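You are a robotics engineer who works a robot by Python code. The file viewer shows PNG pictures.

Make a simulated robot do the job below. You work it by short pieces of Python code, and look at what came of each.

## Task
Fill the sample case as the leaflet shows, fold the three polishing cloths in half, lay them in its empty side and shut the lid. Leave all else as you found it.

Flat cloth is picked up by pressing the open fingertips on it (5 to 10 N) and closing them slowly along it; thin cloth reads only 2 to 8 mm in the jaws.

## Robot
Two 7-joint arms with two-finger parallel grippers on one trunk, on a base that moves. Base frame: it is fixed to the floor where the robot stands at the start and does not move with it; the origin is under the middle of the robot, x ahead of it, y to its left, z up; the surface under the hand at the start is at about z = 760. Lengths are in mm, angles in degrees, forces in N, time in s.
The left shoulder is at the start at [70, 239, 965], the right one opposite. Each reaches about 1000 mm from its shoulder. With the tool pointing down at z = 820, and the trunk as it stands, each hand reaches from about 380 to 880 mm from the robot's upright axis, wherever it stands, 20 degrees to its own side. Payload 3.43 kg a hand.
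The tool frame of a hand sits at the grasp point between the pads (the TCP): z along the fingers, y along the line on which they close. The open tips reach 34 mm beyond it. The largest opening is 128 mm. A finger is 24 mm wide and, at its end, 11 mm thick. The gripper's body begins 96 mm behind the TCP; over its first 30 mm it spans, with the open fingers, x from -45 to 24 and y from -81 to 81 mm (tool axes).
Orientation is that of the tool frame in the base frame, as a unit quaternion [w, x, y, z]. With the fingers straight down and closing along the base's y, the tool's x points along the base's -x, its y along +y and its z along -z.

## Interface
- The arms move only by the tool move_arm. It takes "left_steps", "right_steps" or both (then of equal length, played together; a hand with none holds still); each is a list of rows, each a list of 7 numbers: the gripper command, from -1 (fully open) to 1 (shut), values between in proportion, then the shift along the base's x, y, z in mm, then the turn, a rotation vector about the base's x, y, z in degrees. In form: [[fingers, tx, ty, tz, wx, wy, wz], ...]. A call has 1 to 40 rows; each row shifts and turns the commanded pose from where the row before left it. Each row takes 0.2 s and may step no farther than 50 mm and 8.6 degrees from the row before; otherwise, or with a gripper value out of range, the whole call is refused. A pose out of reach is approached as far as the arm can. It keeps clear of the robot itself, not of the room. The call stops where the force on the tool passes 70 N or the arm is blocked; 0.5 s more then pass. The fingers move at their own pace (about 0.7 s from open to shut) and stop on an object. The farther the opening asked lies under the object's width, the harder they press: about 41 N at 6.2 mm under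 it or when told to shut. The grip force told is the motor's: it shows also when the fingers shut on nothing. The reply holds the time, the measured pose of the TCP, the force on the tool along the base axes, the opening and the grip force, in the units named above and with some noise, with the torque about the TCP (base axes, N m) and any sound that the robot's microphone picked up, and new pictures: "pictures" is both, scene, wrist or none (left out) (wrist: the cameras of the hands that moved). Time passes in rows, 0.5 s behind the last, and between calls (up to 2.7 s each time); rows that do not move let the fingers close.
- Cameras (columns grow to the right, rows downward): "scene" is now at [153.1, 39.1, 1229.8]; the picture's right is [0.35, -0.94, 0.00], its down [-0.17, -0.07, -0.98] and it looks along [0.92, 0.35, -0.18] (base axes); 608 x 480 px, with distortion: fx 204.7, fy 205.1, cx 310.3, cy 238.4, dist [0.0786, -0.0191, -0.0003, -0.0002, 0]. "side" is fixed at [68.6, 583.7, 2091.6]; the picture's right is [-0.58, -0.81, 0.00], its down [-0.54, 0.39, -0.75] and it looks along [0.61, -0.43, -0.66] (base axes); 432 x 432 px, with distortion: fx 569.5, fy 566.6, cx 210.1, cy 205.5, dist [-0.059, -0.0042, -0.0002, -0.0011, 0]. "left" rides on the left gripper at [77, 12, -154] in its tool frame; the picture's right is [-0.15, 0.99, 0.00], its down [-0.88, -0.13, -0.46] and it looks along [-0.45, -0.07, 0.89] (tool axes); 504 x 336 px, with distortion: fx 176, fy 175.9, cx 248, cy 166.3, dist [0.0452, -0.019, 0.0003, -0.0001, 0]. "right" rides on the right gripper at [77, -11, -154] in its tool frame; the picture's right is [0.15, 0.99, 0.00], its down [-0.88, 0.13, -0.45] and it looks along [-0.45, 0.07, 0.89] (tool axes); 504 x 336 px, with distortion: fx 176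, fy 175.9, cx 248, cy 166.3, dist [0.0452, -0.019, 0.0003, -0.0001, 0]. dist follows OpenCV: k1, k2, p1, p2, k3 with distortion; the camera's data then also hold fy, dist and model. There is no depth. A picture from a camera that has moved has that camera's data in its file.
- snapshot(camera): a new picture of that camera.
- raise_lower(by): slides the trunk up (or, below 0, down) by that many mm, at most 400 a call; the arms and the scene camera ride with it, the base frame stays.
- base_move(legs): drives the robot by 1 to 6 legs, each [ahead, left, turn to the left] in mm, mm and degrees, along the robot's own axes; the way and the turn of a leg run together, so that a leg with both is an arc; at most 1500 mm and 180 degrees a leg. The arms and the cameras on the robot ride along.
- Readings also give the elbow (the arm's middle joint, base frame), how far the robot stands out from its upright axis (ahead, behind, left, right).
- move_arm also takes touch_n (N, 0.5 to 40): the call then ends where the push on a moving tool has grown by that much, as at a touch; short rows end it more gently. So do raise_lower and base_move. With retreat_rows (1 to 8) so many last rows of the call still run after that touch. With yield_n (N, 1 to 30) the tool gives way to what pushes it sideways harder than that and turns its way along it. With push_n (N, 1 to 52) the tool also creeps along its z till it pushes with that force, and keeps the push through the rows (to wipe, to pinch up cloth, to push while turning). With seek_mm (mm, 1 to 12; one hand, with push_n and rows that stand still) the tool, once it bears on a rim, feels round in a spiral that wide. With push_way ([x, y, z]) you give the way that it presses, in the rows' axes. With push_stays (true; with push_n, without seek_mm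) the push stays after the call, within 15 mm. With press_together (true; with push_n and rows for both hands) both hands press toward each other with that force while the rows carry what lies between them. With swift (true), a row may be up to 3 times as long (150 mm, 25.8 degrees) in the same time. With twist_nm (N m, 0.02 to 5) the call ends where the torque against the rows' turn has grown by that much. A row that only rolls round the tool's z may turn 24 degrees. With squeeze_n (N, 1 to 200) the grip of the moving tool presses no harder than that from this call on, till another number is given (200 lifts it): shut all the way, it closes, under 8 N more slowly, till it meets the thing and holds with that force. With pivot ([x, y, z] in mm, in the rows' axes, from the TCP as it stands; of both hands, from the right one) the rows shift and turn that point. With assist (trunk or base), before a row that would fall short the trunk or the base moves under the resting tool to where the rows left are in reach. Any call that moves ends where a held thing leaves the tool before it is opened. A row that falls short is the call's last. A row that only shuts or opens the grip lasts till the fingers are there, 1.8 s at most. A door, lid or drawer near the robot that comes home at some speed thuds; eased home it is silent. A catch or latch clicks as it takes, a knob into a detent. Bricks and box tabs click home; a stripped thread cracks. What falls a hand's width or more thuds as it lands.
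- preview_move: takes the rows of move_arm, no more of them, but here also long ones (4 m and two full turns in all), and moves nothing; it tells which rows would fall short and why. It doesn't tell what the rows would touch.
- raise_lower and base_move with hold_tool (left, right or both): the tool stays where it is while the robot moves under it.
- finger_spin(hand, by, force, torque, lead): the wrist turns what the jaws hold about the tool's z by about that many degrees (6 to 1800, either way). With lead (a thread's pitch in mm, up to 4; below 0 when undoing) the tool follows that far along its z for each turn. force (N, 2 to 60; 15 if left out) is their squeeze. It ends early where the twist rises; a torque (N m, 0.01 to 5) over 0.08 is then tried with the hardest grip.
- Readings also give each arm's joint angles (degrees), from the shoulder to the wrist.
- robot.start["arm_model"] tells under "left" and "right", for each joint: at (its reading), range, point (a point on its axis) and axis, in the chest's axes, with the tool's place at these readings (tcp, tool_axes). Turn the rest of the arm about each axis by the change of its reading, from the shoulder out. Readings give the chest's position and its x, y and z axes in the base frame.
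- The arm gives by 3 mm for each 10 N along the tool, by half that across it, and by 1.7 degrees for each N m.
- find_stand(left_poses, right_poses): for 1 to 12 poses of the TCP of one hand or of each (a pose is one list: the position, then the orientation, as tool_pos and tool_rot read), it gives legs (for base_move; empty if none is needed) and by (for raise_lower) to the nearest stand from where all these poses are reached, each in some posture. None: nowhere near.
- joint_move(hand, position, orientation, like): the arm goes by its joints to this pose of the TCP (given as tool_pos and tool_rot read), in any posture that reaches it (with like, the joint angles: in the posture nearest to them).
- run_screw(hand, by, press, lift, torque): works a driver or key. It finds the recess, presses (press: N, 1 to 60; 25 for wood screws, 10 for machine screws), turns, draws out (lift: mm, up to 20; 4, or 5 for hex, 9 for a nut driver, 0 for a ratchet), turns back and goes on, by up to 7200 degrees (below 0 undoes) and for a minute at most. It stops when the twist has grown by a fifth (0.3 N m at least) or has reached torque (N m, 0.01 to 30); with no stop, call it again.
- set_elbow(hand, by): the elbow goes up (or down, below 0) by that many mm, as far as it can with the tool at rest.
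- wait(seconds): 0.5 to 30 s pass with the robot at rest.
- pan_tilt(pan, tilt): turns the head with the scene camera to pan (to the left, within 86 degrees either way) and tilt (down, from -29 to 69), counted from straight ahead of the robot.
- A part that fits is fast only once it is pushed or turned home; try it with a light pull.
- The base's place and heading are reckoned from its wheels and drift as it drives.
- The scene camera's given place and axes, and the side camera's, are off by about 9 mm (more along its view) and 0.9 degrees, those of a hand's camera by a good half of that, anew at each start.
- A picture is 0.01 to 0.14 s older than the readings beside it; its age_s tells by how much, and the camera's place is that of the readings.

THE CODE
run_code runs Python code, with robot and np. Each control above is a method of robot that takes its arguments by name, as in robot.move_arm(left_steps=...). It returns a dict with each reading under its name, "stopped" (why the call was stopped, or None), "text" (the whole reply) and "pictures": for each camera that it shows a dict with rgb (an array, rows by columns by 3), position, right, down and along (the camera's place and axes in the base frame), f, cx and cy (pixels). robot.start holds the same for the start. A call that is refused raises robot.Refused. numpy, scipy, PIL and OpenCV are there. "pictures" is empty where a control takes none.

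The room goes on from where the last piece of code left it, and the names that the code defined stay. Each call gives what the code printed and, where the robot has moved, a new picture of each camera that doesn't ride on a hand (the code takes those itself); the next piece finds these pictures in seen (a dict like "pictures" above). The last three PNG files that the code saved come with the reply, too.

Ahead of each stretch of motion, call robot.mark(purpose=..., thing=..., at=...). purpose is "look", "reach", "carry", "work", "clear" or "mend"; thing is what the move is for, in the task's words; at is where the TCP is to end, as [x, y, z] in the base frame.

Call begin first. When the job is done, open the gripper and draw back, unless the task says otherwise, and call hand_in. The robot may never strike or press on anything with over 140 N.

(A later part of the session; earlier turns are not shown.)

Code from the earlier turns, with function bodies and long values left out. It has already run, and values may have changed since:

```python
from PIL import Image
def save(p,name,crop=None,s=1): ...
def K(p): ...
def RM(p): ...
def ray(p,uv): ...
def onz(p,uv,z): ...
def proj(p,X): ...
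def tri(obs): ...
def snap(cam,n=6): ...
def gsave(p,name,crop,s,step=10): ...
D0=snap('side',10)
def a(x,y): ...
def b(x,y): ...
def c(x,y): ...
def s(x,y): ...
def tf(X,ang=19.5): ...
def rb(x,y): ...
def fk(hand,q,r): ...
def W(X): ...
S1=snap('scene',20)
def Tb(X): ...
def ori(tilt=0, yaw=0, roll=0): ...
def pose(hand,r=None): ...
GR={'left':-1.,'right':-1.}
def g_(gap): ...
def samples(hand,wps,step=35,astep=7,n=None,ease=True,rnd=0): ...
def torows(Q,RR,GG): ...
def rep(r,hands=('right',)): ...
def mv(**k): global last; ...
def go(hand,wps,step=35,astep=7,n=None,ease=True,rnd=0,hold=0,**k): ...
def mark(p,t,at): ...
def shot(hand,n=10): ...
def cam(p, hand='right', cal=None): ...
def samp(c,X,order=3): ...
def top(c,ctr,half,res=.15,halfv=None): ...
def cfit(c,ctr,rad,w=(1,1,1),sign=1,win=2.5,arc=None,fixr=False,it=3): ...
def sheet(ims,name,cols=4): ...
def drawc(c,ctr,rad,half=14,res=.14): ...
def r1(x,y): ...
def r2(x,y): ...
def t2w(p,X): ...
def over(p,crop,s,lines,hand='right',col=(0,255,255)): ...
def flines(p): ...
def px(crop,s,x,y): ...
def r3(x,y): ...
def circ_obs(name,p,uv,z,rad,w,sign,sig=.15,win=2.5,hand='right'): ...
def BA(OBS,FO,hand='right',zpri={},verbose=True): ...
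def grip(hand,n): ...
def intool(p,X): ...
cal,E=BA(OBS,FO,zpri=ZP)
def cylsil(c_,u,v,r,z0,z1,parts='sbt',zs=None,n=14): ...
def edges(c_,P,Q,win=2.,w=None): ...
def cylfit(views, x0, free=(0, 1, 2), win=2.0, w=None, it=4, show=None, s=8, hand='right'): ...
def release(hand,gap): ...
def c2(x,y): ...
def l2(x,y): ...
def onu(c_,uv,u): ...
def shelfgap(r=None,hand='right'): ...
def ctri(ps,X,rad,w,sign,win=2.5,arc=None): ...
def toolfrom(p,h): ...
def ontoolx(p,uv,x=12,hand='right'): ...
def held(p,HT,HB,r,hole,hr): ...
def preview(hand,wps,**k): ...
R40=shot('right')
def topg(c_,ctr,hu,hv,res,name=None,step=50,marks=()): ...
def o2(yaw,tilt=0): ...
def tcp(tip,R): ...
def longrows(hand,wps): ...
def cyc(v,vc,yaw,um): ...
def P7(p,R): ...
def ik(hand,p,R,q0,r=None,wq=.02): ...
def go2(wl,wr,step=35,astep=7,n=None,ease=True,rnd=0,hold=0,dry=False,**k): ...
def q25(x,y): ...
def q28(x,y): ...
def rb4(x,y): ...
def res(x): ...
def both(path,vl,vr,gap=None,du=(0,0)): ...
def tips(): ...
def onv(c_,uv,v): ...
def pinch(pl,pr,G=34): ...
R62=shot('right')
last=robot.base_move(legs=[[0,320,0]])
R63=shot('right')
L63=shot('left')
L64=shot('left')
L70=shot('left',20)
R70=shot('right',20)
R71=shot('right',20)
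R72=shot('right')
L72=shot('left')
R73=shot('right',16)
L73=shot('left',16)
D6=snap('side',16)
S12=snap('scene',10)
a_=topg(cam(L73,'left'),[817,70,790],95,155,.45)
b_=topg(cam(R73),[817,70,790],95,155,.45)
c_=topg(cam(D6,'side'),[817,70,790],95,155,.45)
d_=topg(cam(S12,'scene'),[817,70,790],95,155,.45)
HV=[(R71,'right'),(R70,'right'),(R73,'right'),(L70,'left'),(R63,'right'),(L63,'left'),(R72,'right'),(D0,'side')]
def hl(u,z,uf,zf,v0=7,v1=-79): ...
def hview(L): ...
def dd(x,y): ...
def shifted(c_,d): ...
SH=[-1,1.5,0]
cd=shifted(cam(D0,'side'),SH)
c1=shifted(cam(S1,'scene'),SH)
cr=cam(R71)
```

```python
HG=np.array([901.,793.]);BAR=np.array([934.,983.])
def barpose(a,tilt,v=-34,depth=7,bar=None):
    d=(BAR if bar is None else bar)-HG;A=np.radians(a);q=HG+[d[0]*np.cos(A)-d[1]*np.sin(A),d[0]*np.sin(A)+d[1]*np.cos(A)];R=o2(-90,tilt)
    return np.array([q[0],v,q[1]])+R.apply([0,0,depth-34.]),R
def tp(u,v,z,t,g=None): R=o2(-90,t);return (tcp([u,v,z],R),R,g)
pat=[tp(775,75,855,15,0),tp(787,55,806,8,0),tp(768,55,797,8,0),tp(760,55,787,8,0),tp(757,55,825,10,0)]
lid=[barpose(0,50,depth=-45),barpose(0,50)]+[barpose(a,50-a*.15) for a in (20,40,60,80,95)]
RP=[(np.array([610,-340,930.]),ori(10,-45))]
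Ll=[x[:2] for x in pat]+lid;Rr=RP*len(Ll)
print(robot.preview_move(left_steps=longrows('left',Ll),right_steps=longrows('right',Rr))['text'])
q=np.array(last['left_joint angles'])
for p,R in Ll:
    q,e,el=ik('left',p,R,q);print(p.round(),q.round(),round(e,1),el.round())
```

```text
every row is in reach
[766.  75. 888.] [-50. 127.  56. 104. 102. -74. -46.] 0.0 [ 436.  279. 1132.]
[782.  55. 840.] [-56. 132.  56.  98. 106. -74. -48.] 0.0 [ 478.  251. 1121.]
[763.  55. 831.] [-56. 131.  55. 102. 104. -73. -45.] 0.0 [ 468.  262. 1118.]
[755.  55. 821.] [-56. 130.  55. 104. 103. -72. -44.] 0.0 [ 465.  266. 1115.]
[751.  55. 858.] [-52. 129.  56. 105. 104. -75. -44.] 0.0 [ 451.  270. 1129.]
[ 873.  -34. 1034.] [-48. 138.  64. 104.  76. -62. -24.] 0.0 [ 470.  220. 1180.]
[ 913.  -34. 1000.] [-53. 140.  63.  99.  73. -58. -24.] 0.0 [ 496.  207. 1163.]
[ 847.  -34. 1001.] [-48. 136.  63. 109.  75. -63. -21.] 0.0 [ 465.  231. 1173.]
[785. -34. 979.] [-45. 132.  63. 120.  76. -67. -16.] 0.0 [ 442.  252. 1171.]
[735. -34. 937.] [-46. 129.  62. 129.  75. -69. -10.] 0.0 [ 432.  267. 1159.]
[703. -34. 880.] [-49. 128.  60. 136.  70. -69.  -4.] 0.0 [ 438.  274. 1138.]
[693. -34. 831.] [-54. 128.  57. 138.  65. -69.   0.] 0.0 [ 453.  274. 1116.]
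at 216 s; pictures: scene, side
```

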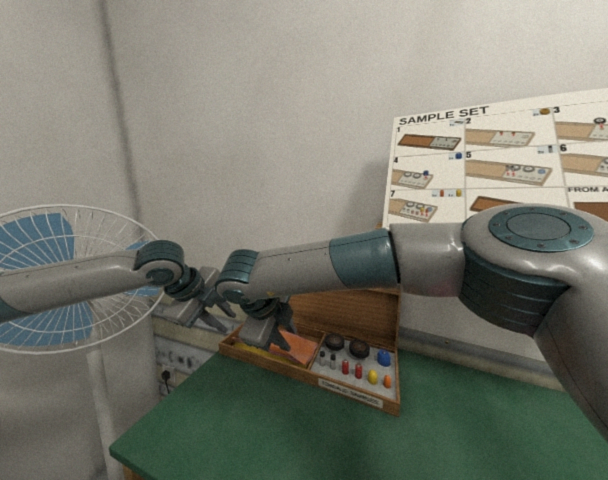

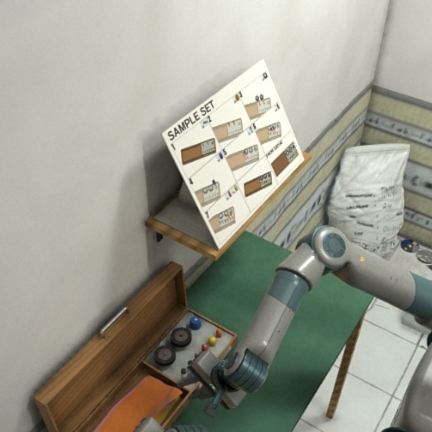

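```python
mark('reach','polishing cloths in the case',tp(760,55,787,8)[0])
go2([tp(735,150,880,30,20),tp(780,75,862,14,0),tp(788,57,832,8,0)],[([600,-380,935],o2(-90,20),128)],step=35,rnd=1)
L74=shot('left',16);S13=snap('scene',16);D7=snap('side',12)
gsave(L74,'a.png',(150,20,370,210),4.5,step=20);gsave(S13,'b.png',(210,300,340,385),9,step=20)
for uv in [px((0,0),1,245,60),px((0,0),1,245,100)]: print(onz(cam(L74,'left'),uv,800))
```

```text
left pos [783.6  57.1 866.4] yaw,roll,tilt [-89.7   7.7   0.2] F [ 0.7 -0.2 -0.9] M [0.05 0.08 0.01] gap 0.0 15.0 elb [ 470.  246. 1143.]
right pos [ 600.3 -379.9  935.9] yaw,roll,tilt [-89.8  19.9   0.1] F [ 1.8 -0.2  1.1] M [0.06 0.37 0.  ] gap 127.9 0.0 elb [ 537. -718. 1182.]
{'stopped': None, 'clock': 219.4, "left joints allow a turn about the tool's z of": [120.0, -230.0], "right joints allow a turn about the tool's z of": [190.0, -180.0], 'chest position': [236.7, -222.5, 965.7]}
[804.02115811 145.11580366 800.        ]
[797.68801864 104.32190969 800.        ]
at 219 s; pictures: scene, side, a.png, b.png
```

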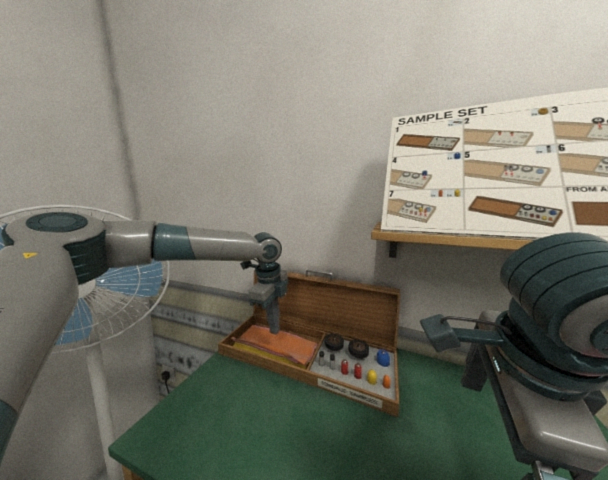

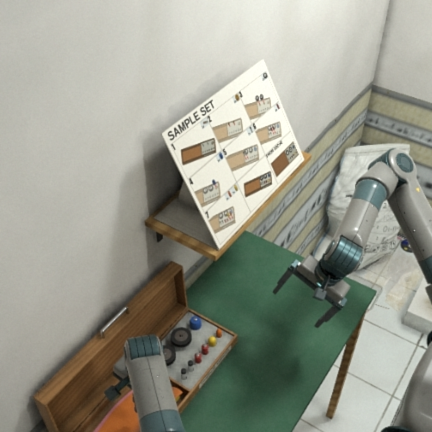

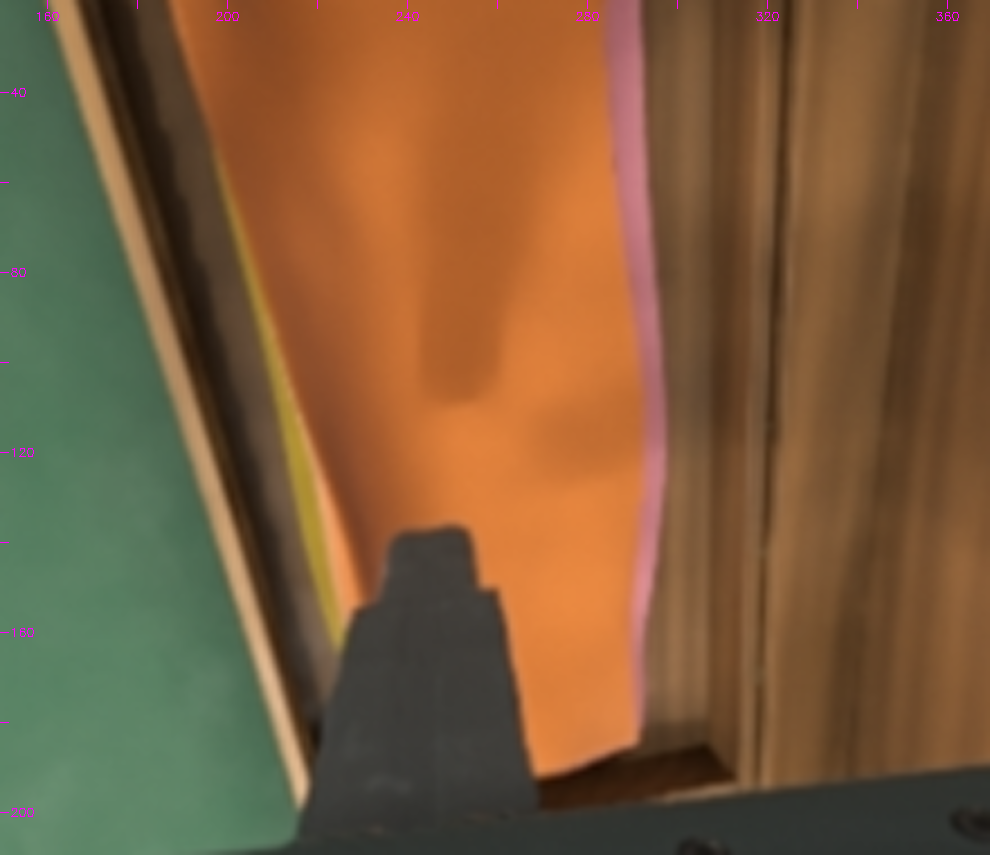

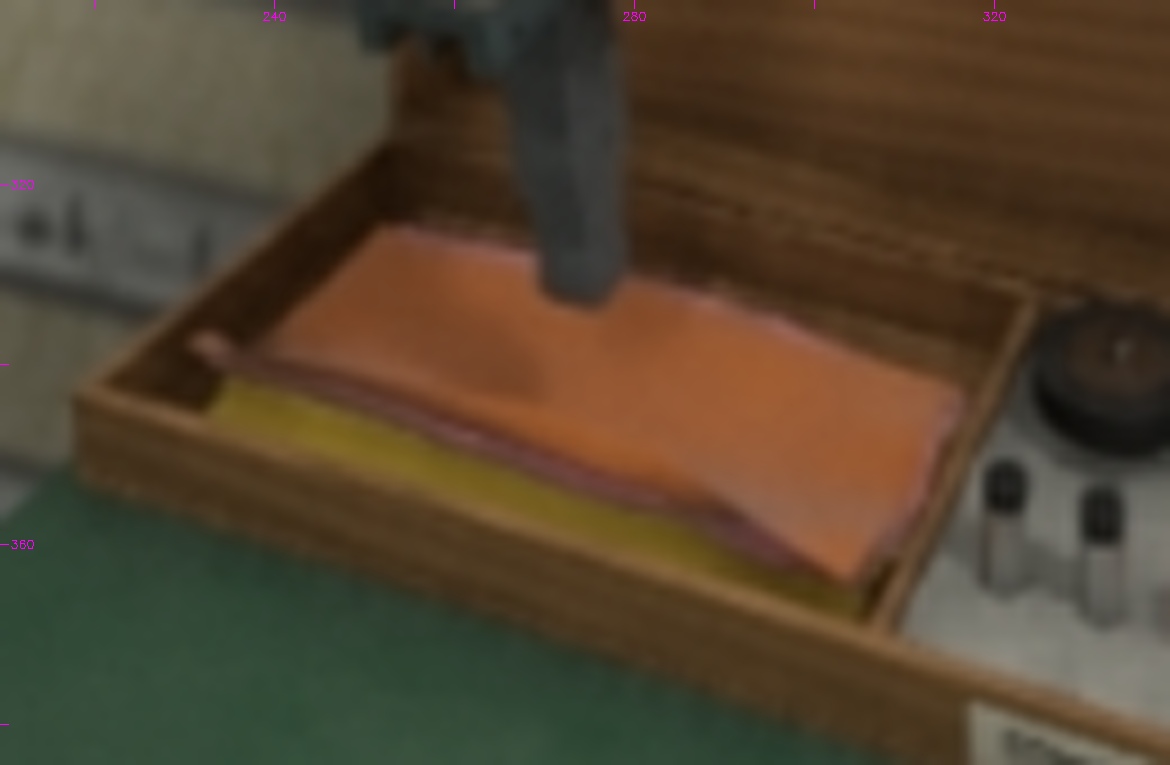

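```python
print([onz(cam(L74,'left'),px((150,20),4.5,330,480),z).round(1) for z in (795,800,805,810)],[onz(cam(S13,'scene'),px((210,300),9,640,440),z).round(1) for z in (795,800,805,810)])
mark('work','polishing cloths in the case',tp(760,55,787,8)[0])
go('left',[tp(786,55,807,8),tp(769,55,798,8),tp(760,55,787,8)],step=6,rnd=1,ease=False,touch_n=5)
print(tips())
L75=shot('left',12);S14=snap('scene',12)
gsave(L75,'a.png',(150,20,370,210),4.5,step=20);gsave(S14,'b.png',(210,300,340,385),9,step=20)
```

```text
[array([764.4,  76.4, 795. ]), array([764.6,  77.6, 800. ]), array([764.9,  78.8, 805. ]), array([765.1,  80.1, 810. ])] [array([775.9,  28.4, 795. ]), array([770.3,  25.1, 800. ]), array([764.8,  21.9, 805. ]), array([759.3,  18.6, 810. ])]
left pos [755.1  55.2 820.3] yaw,roll,tilt [-90.3   8.1   0.1] F [ 0.4 -0.3 -1.3] M [0.03 0.05 0.01] gap 0.0 14.8 elb [ 460.  263. 1124.]
{'stopped': None, 'clock': 222.4, "left joints allow a turn about the tool's z of": [130.0, -230.0], 'chest position': [236.6, -222.6, 964.9]}
[array([759.9,  55.1, 786.6]), array([ 611.9, -379.8,  903.9])]
at 222 s; pictures: scene, side, a.png, b.png
```

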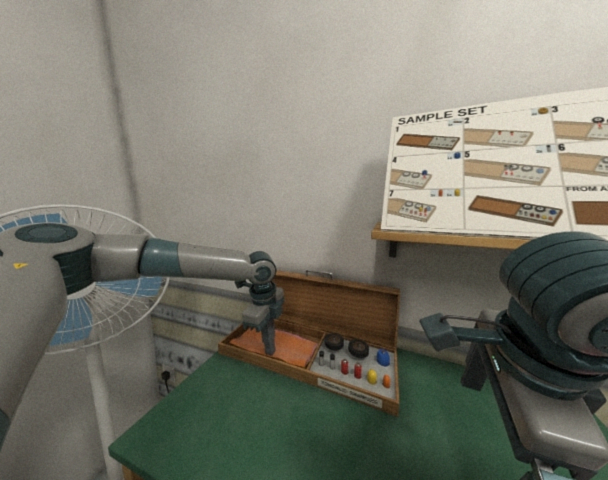

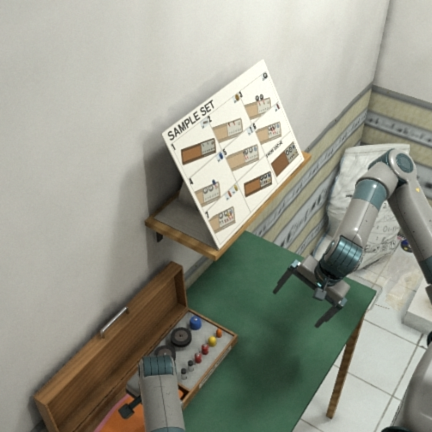

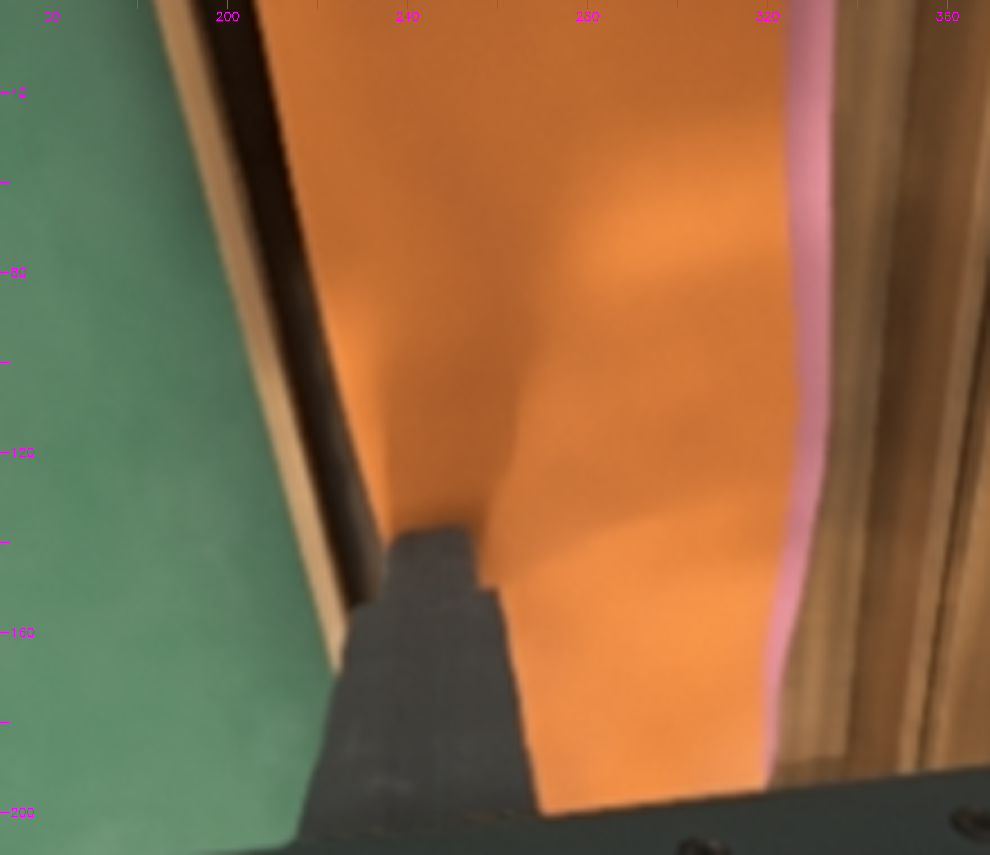

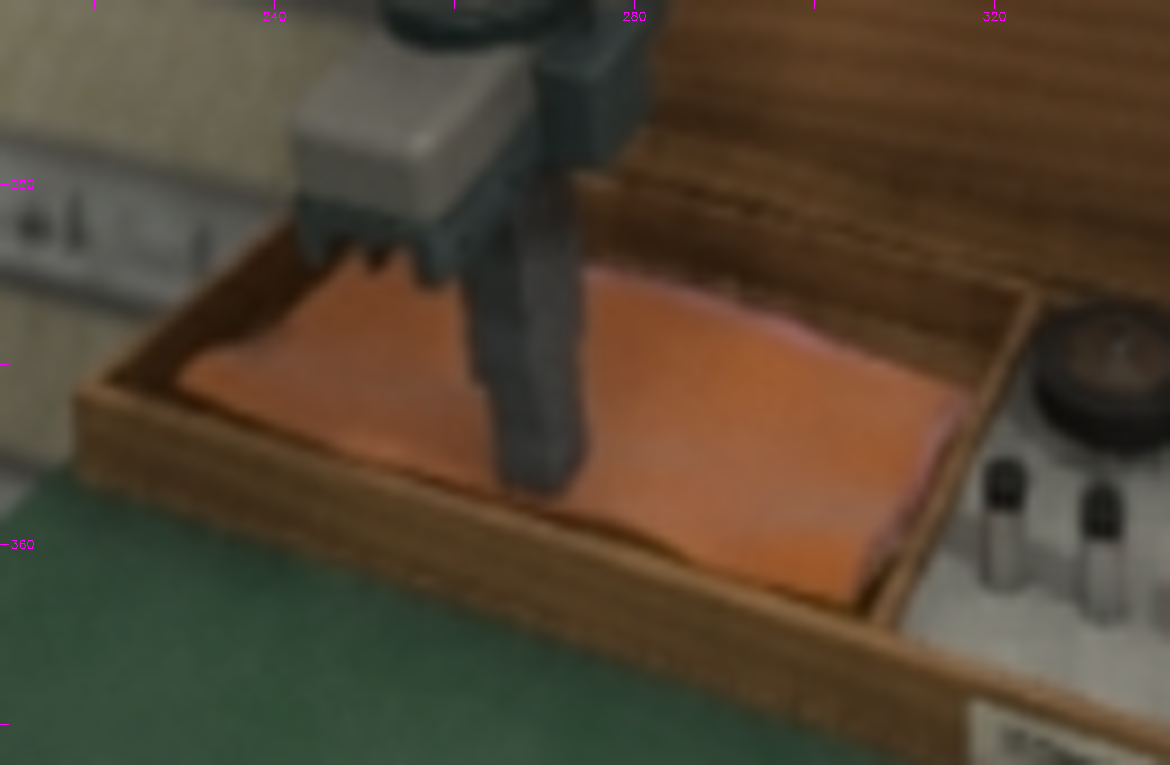

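```python
mark('reach','lid handle',barpose(0,50)[0])
p_,R_=barpose(0,50,depth=-22)
go('left',[tp(759,55,825,8,0),tp(800,15,940,30,14),tp(875,-30,1010,47,20),(p_,R_,20)],step=30,rnd=1)
print(tips(),shelfgap(hand='left'))
L76=shot('left',16);S15=snap('scene',16);D8=snap('side',12)
Image.fromarray(over(L76,(180,70,320,210),7,hl(934,983,932,962,11,-78)+flines(L76),'left')).save('a.png');gsave(S15,'b.png',(210,260,410,420),6,step=20);gsave(D8,'c.png',(60,290,240,432),6,step=20)
```

```text
left pos [ 891.4  -33.9 1019.3] yaw,roll,tilt [-89.7  49.6  -0.3] F [ 0.8 -2.1 -4. ] M [ 0.24 -0.47  0.3 ] gap 20.8 0.2 elb [ 473.  207. 1193.]
{'stopped': None, 'clock': 225.6, "left joints allow a turn about the tool's z of": [150.0, -200.0], 'chest position': [236.7, -222.9, 965.8]}
[array([917.3, -33.5, 997.3]), array([ 611.7, -380. ,  903.9])] 126
at 226 s; pictures: scene, side, a.png, b.png, c.png
```

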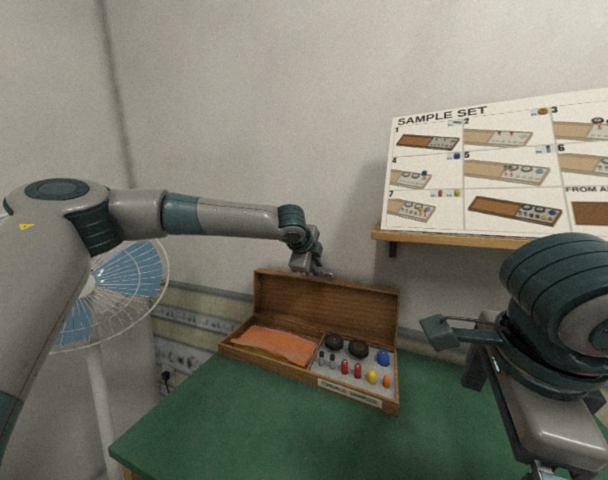

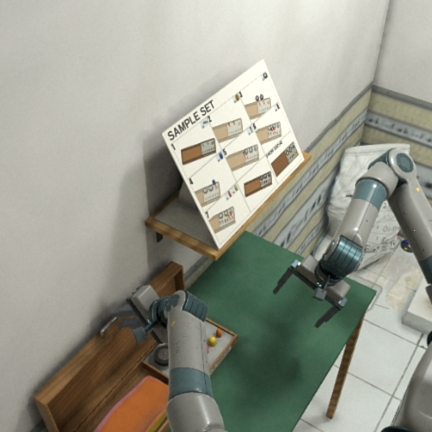

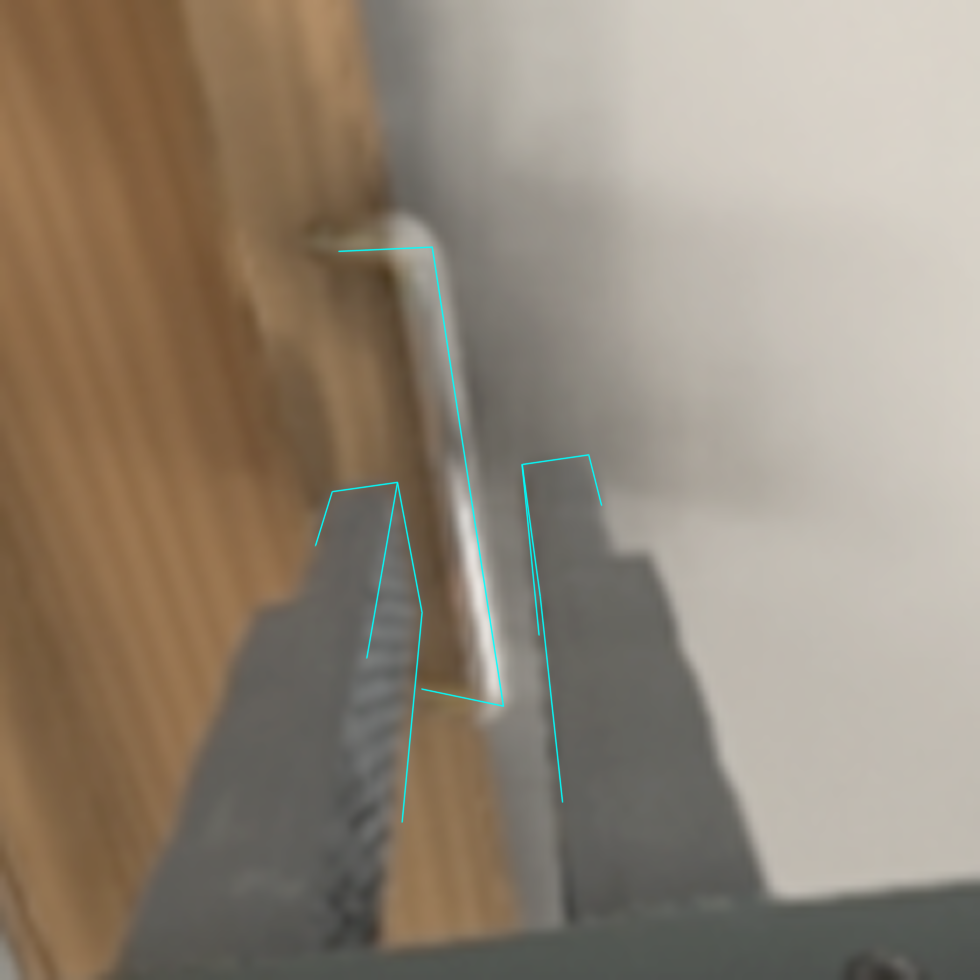

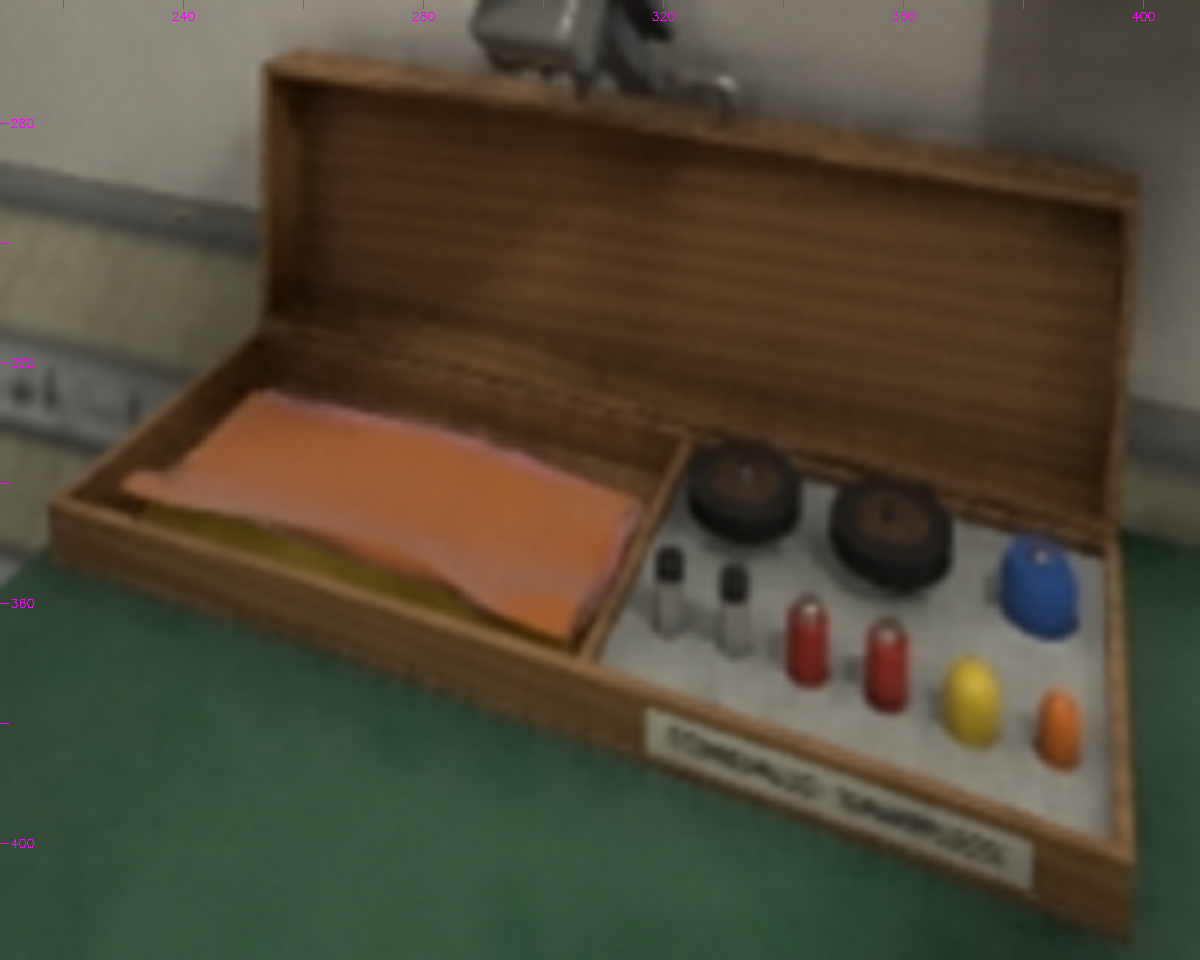

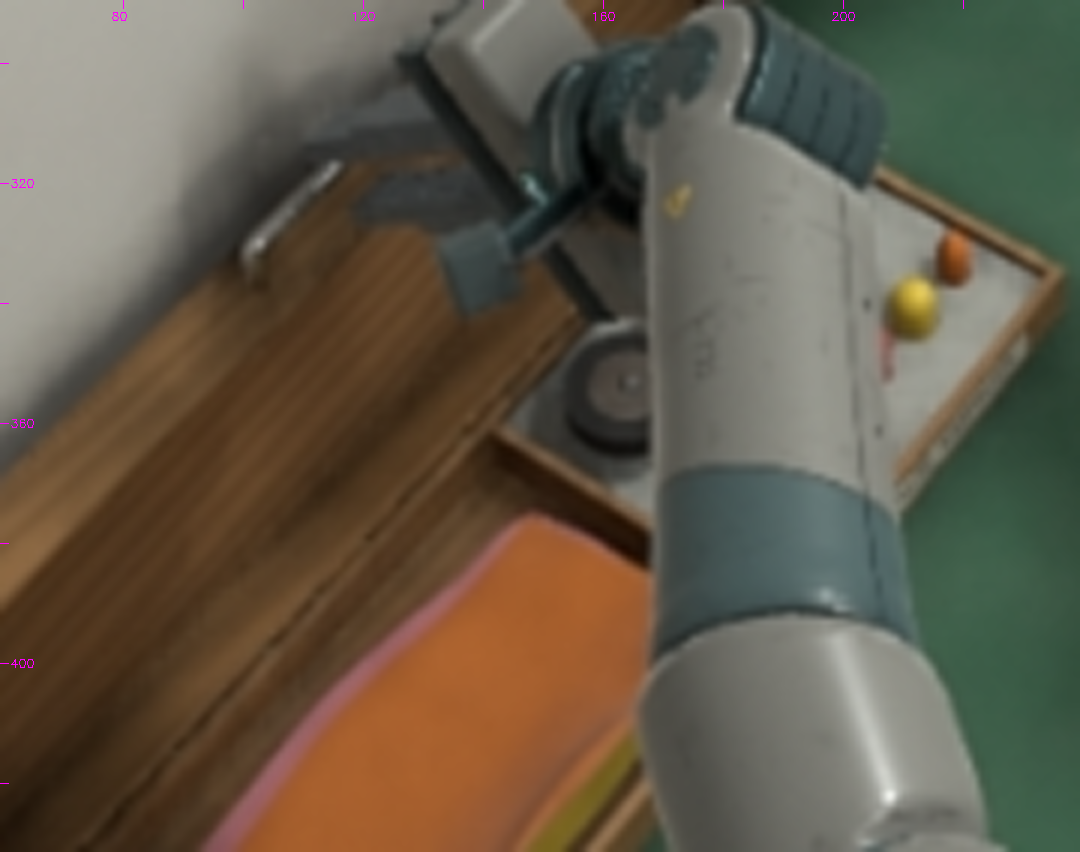

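```python
def ztop(p,uv,ax,h='right'):
    c_=cam(p,h);d=ray(c_,uv)[0];o=c_['position'];t=((np.array(ax)-o[:2])@d[:2])/(d[:2]@d[:2]);return (o+t*d).round(1)
print('blue nub',ztop(R40,px((150,90),6,942,500),[854.7,-251.8]),'expect 813.5')
cS=cam(S15,'scene')
for nm,uv,k,ex in (('vial1',(669,556),'h1',817.7),('vial2',(735,573),'h2',817.7),('red1',(811,604),'h3',815),('red2',(889,627),'h4',815),('yellow',(971,664),'h5',808),('orange',(1060,694),'h6',811),('blue',(1041,556),'hD',813.5)):
    print(nm,ztop(S15,px((210,260),6,*uv),E[k][:2]+[-1,1.5],'scene'),'expect',ex)
BAR=np.array([932.3,981.3]);HG=np.array([900.5,793.])
pa,Ra=barpose(0,51,v=-33,depth=-8);pb,Rb=barpose(0,51,v=-33,depth=7)
go('left',[(pa,Ra,15),(pb,Rb,15)],step=5,ease=False,touch_n=4)
L77=shot('left',10);Image.fromarray(over(L77,(190,80,310,200),8,hl(932.3,981.3,931,962,11,-78),'left')).save('a.png')
```

```text
blue nub [ 854.3 -251.2  813.9] expect 813.5
vial1 [777.6 -95.8 818.7] expect 817.7
vial2 [ 778.2 -126.3  819.5] expect 817.7
red1 [ 778.6 -160.   815.2] expect 815
red2 [ 779.  -193.   815.3] expect 815
yellow [ 779.3 -226.1  809.8] expect 808
orange [ 779.9 -260.   808.5] expect 811
blue [ 853.8 -250.4  810.1] expect 813.5
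left pos [911.3 -33.3 998.5] yaw,roll,tilt [-90.   51.3   0.5] F [ 0.3 -2.2 -2.9] M [ 0.1  -0.48  0.22] gap 14.8 0.1 elb [ 485.  206. 1180.]
{'stopped': None, 'clock': 227.7, "left joints allow a turn about the tool's z of": [150.0, -200.0], 'chest position': [236.7, -223.0, 965.8]}
at 228 s; pictures: scene, side, a.png
```

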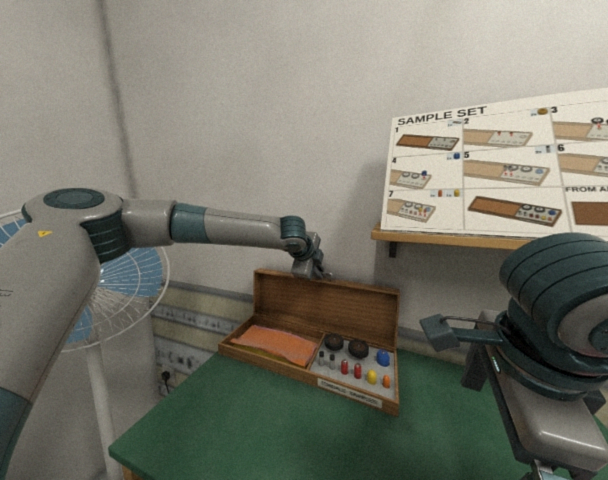

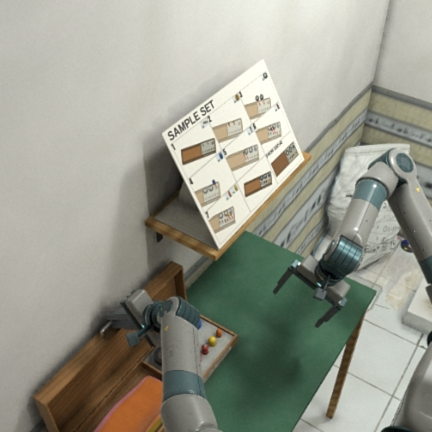

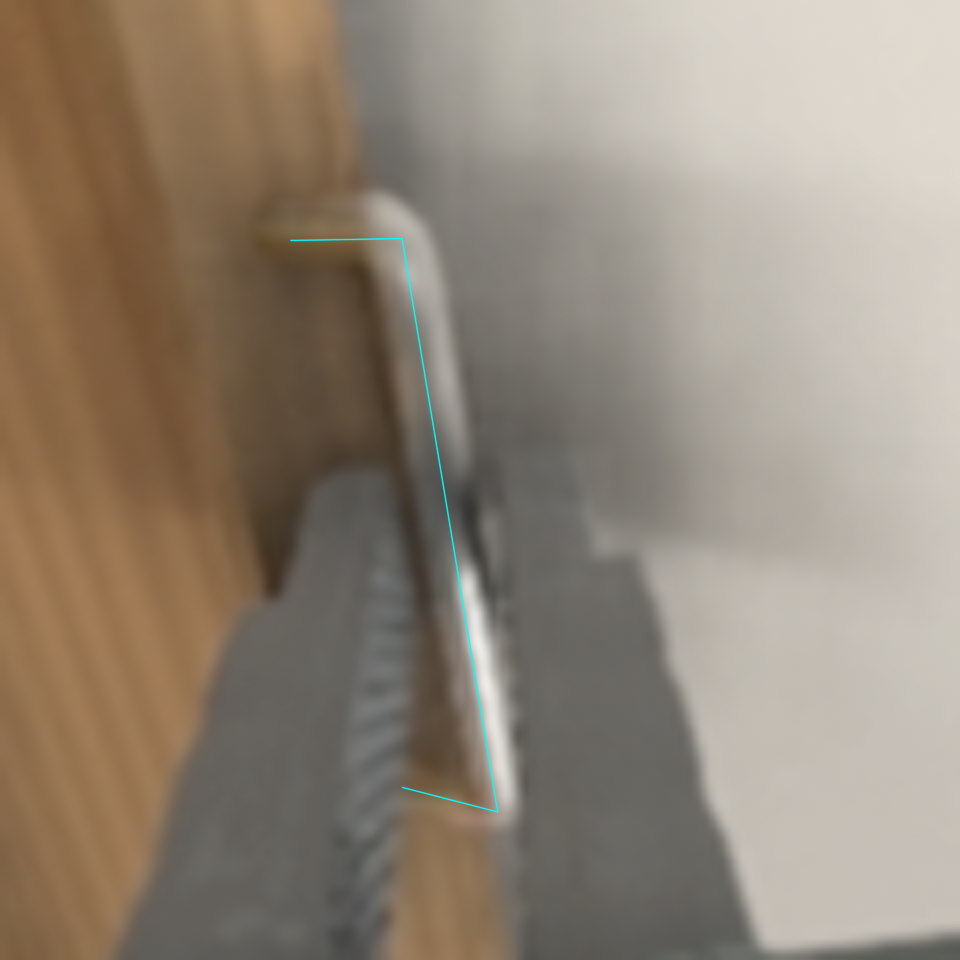

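```python
print(pose('left'))
print(BAR, HG)
```

```text
(array([911.34913675, -33.32613014, 998.5       ]), Rotation.from_matrix(array([[ 7.24943300e-03,  6.25573495e-01,  7.80131558e-01],
                            [ 9.99958781e-01, -2.70335895e-04, -9.07541702e-03],
                            [-5.46644278e-03,  7.80165193e-01, -6.25549670e-01]])))
[932.3 981.3] [900.5 793. ]
at 228 s; pictures: none, as the robot has not moved
```

```python
ps=snap('scene',6); gsave(ps,'a.png',(200,200,420,420),5)
pd=snap('side',6); gsave(pd,'b.png',(40,250,260,432),5)
pl=shot('left',6); gsave(pl,'c.png',(0,0,504,336),2,20)
```

```text
at 228 s; pictures: a.png, b.png, c.png
```

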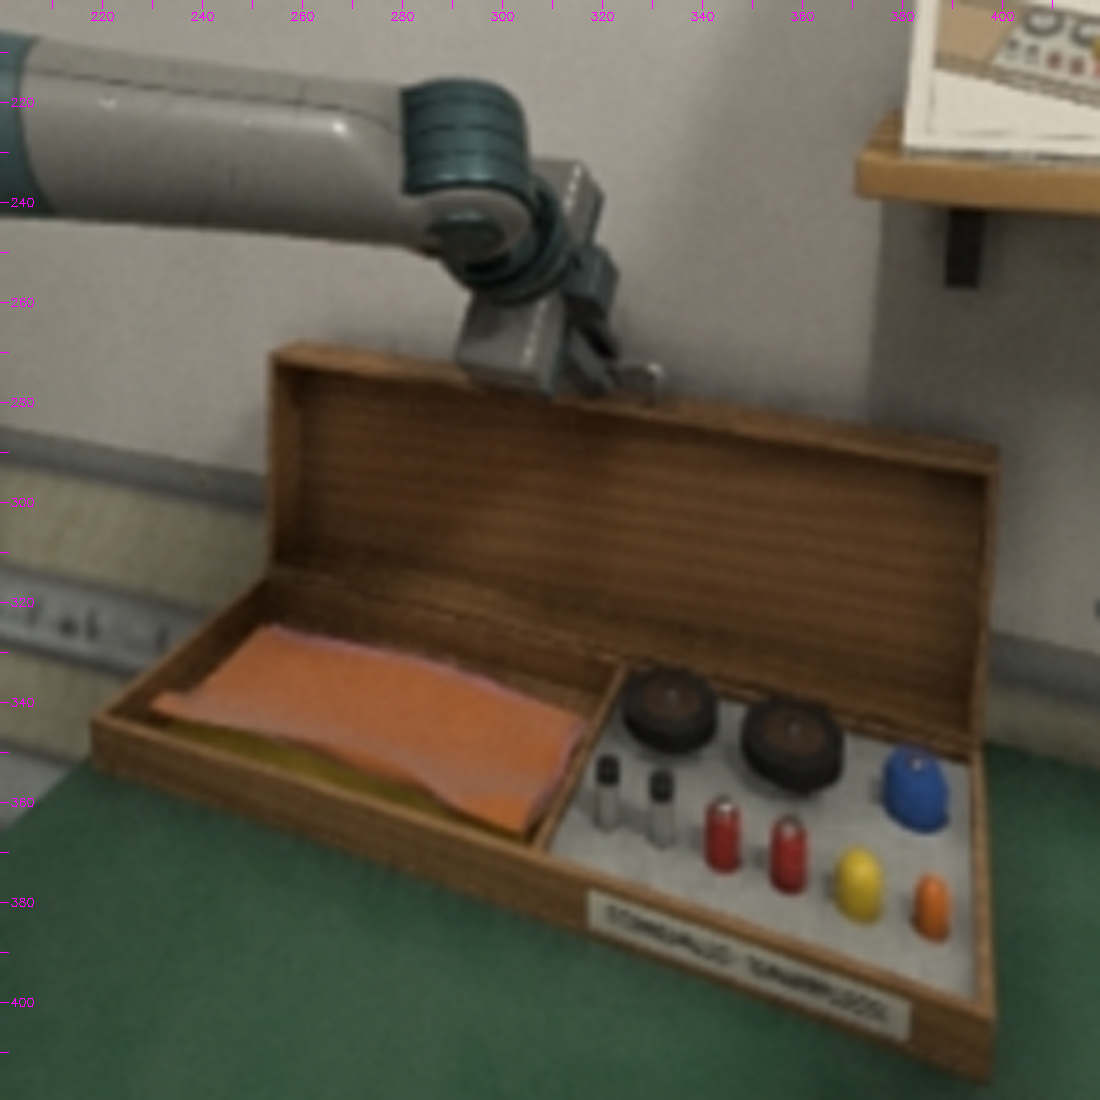

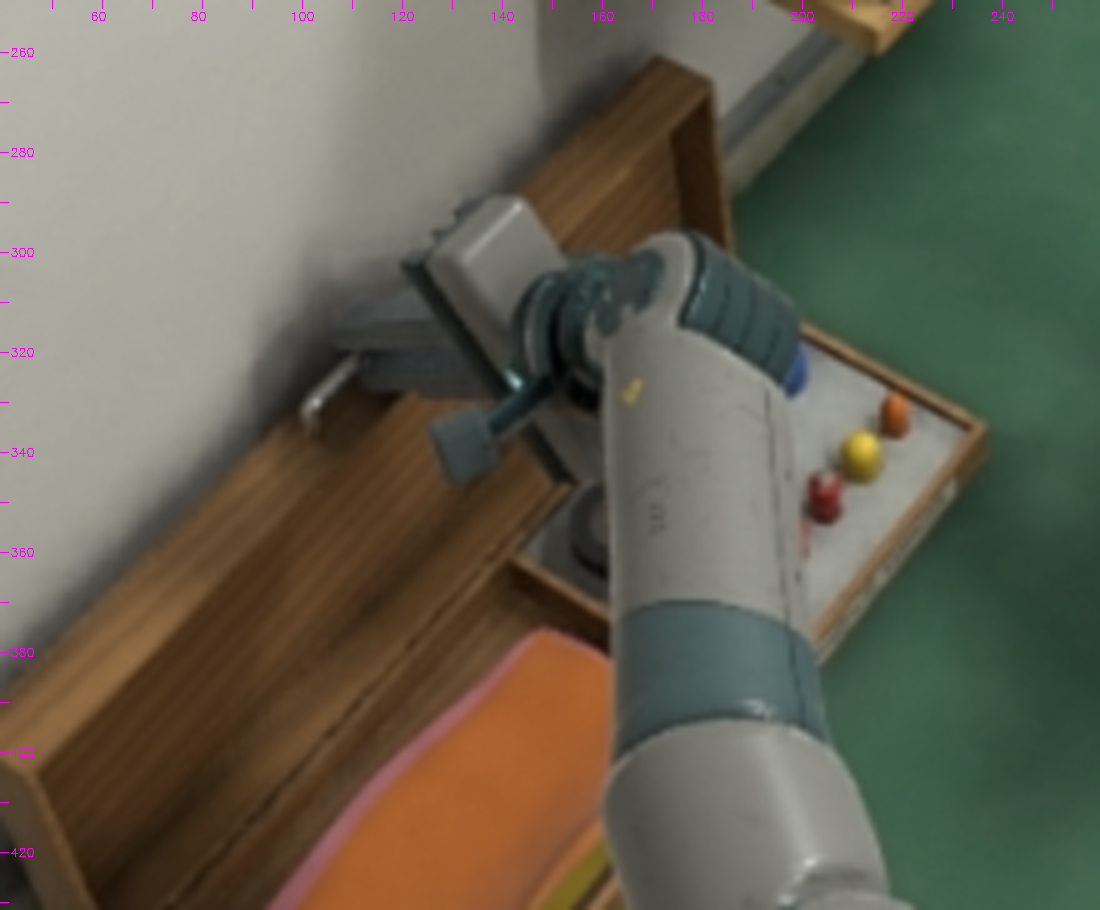

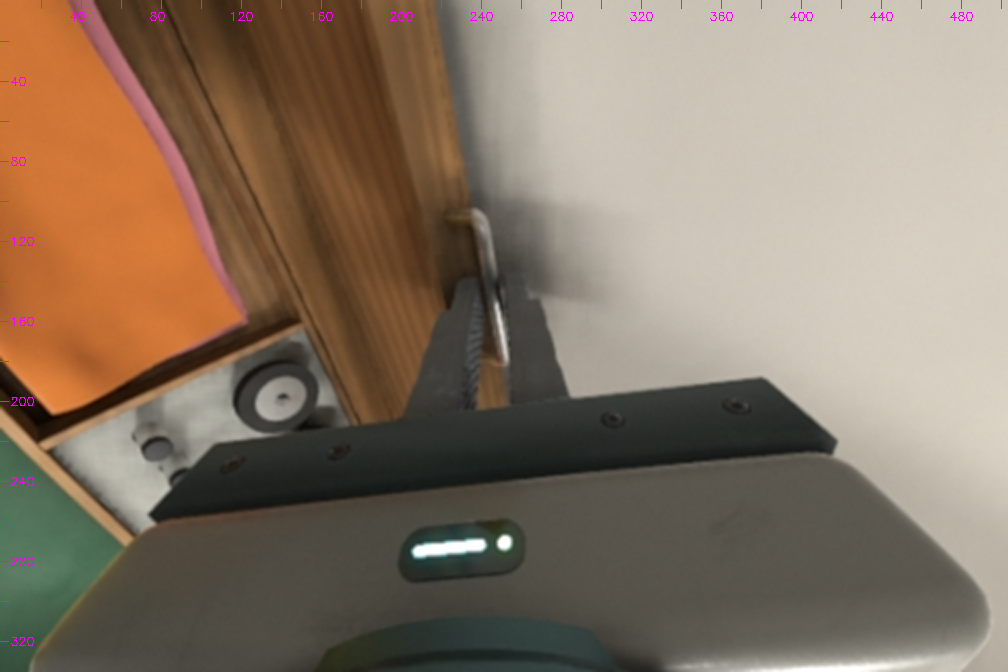

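```python
pe,Re=barpose(95,51-0.15*95,v=-33.3,depth=7)
print(pe, barpose(0,51,v=-33.3,depth=7)[0])
mark('work','lid',pe)
r=grip('left',10)
print(r['text'][:900])
```

```text
[693.99022151 -33.3        829.90141798] [911.31705904 -33.3        998.29165056]
left pos [911.5 -32.2 998.6] yaw,roll,tilt [-90.   51.3   0.6] F [ 1.3 -3.2 -1.7] M [ 0.32 -0.58  0.4 ] gap 7.5 32.1 elb [ 484.  206. 1180.]
{'stopped': None, 'clock': 228.7, "left joints allow a turn about the tool's z of": [150.0, -200.0], 'chest position': [236.7, -223.0, 965.8]}
clock: 228.7
left_tool_pos: [870.0, 273.9, 998.6]
left_tool_rot: [0.254, 0.522, 0.735, 0.351]
left_ft_force: [2.3, -2.6, -1.7]
left_mean force: [2.01, -2.29, -2.61]
left_moment: [0.5, -0.44, 0.4]
left_finger_gap: 7.5
left_finger_force: 32.1
left_joint angles: [-48.9, 139.9, 57.7, 101.0, 72.0, -53.3, -21.2]
left_elbow: [387.0, 356.0, 1180.0]
right_tool_pos: [692.8, -158.0, 935.8]
right_tool_rot: [0.1, 0.568, 0.805, 0.141]
right_ft_force: [0.9, 0.5, 1.4]
right_mean force: [0.84, 0.19, 1.28]
right_moment: [-0.1, 0.24, -0.04]
right_finger_gap: 127.9
right_finger_force: 0.1
right_joint angles: [124.2, 30.7, -91.6, 131.0, -77.1, 86.5, 9.9]
right_elbow: [746.0, -497.0, 1182.0]
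left joints allow a turn about the tool's z of: [150.0, -200.0]
trunk travel left (down, up): [-446.0, 494.0]
robot x, y, heading: [235.1, -227.5, 19.9]
stands out: [800.0, 300.0, 580.0, 500.0]
chest position: [236.7, -22
at 229 s; pictures: scene, side
```

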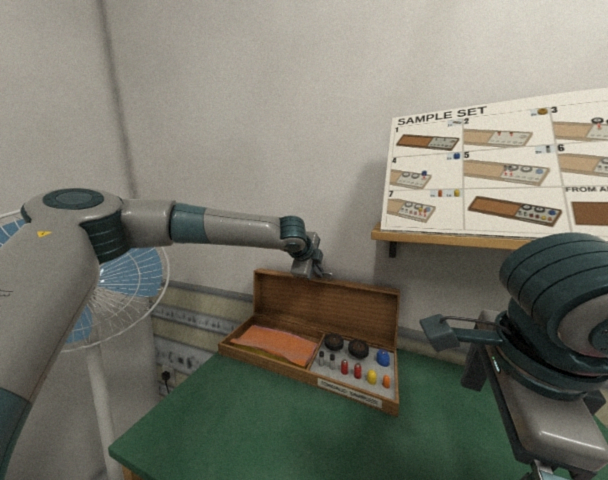

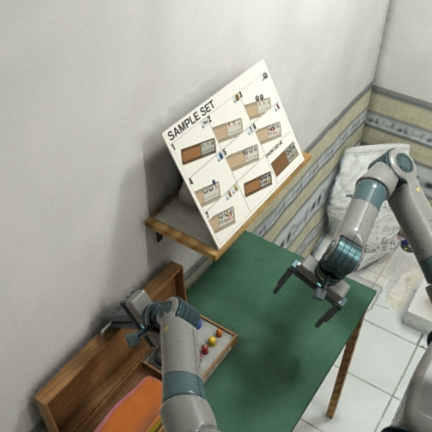

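```python
print(pose('left')[0], GR, last['clock'])
def arcw(a0,a1,da=3):
    As=np.linspace(a0,a1,max(2,int(abs(a1-a0)/da)+1))[1:]
    return [barpose(a,51-0.15*a,v=-32.8,depth=7) for a in As]
rows=torows(*samples('left',arcw(0,95),step=14,astep=7))
print(len(rows))
pv=robot.preview_move(left_steps=rows)
print(pv['text'][:600])
pl=shot('left',6); gsave(pl,'c.png',(170,70,330,230),6,10)
```

```text
[911.52779599 -32.22246312 998.6       ] {'left': 1, 'right': -1.0} 228.7
25
every row is in reach
at 229 s; pictures: scene, side, c.png
```

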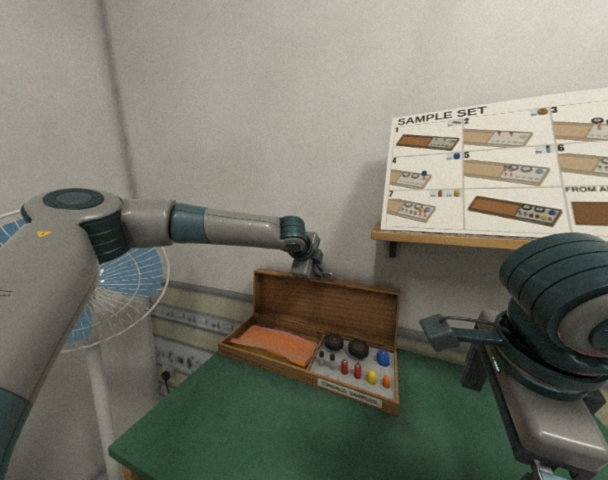

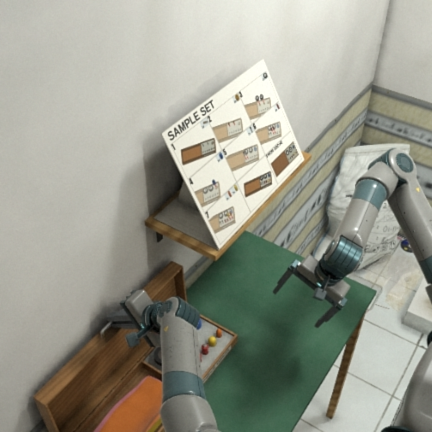

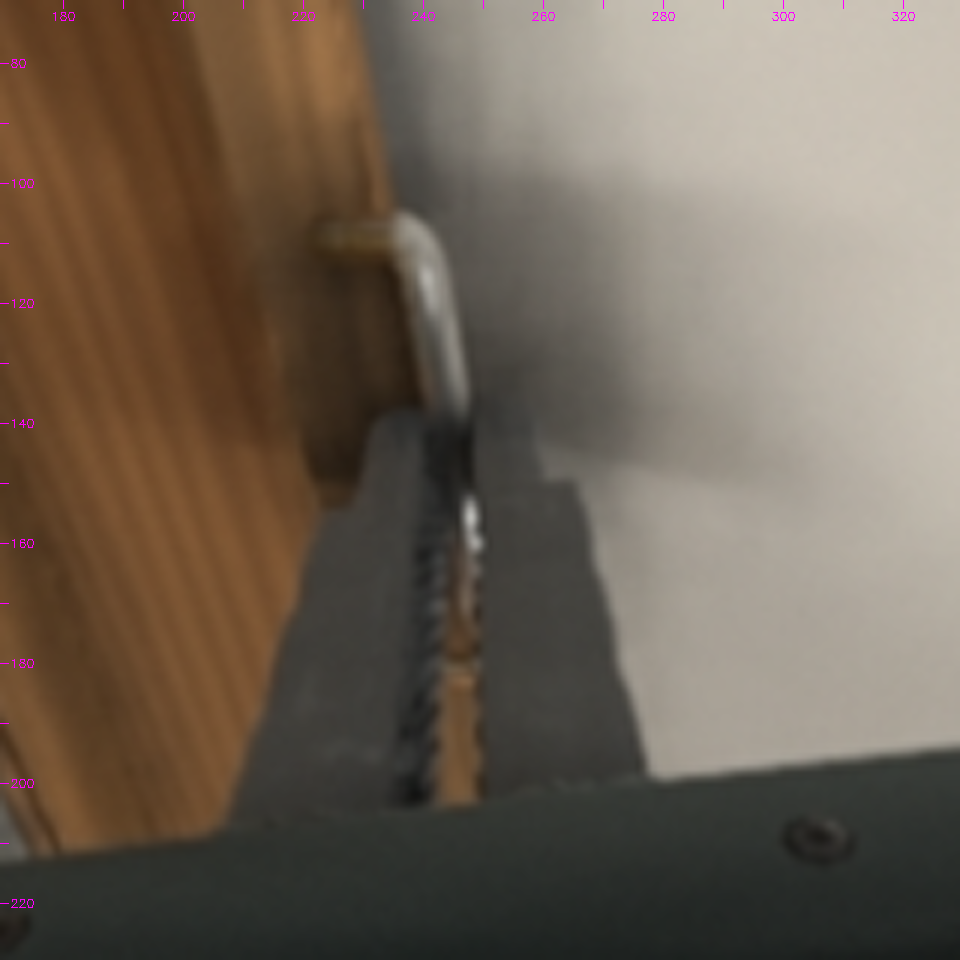

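```python
def arcw(a0,a1,da=3,v=-32.2):
    As=np.linspace(a0,a1,max(2,int(abs(a1-a0)/da)+1))[1:]
    return [barpose(a,51-0.15*a,v=v,depth=7) for a in As]
r=go('left',arcw(0,30),step=13,astep=7)
pl=shot('left',6); gsave(pl,'c.png',(170,70,330,230),6,10)
ps=snap('scene',6); gsave(ps,'a.png',(200,220,420,420),5)
```

```text
left pos [814.3 -33.3 989.5] yaw,roll,tilt [-89.8  46.7  -0. ] F [ 1.8 -4.3 -3.6] M [ 0.14 -0.36  0.27] gap 7.5 32.0 elb [ 441.  238. 1190.]
{'stopped': None, 'clock': 231.2, "left joints allow a turn about the tool's z of": [160.0, -190.0], 'chest position': [236.8, -223.1, 964.6]}
at 231 s; pictures: scene, side, c.png, a.png
```

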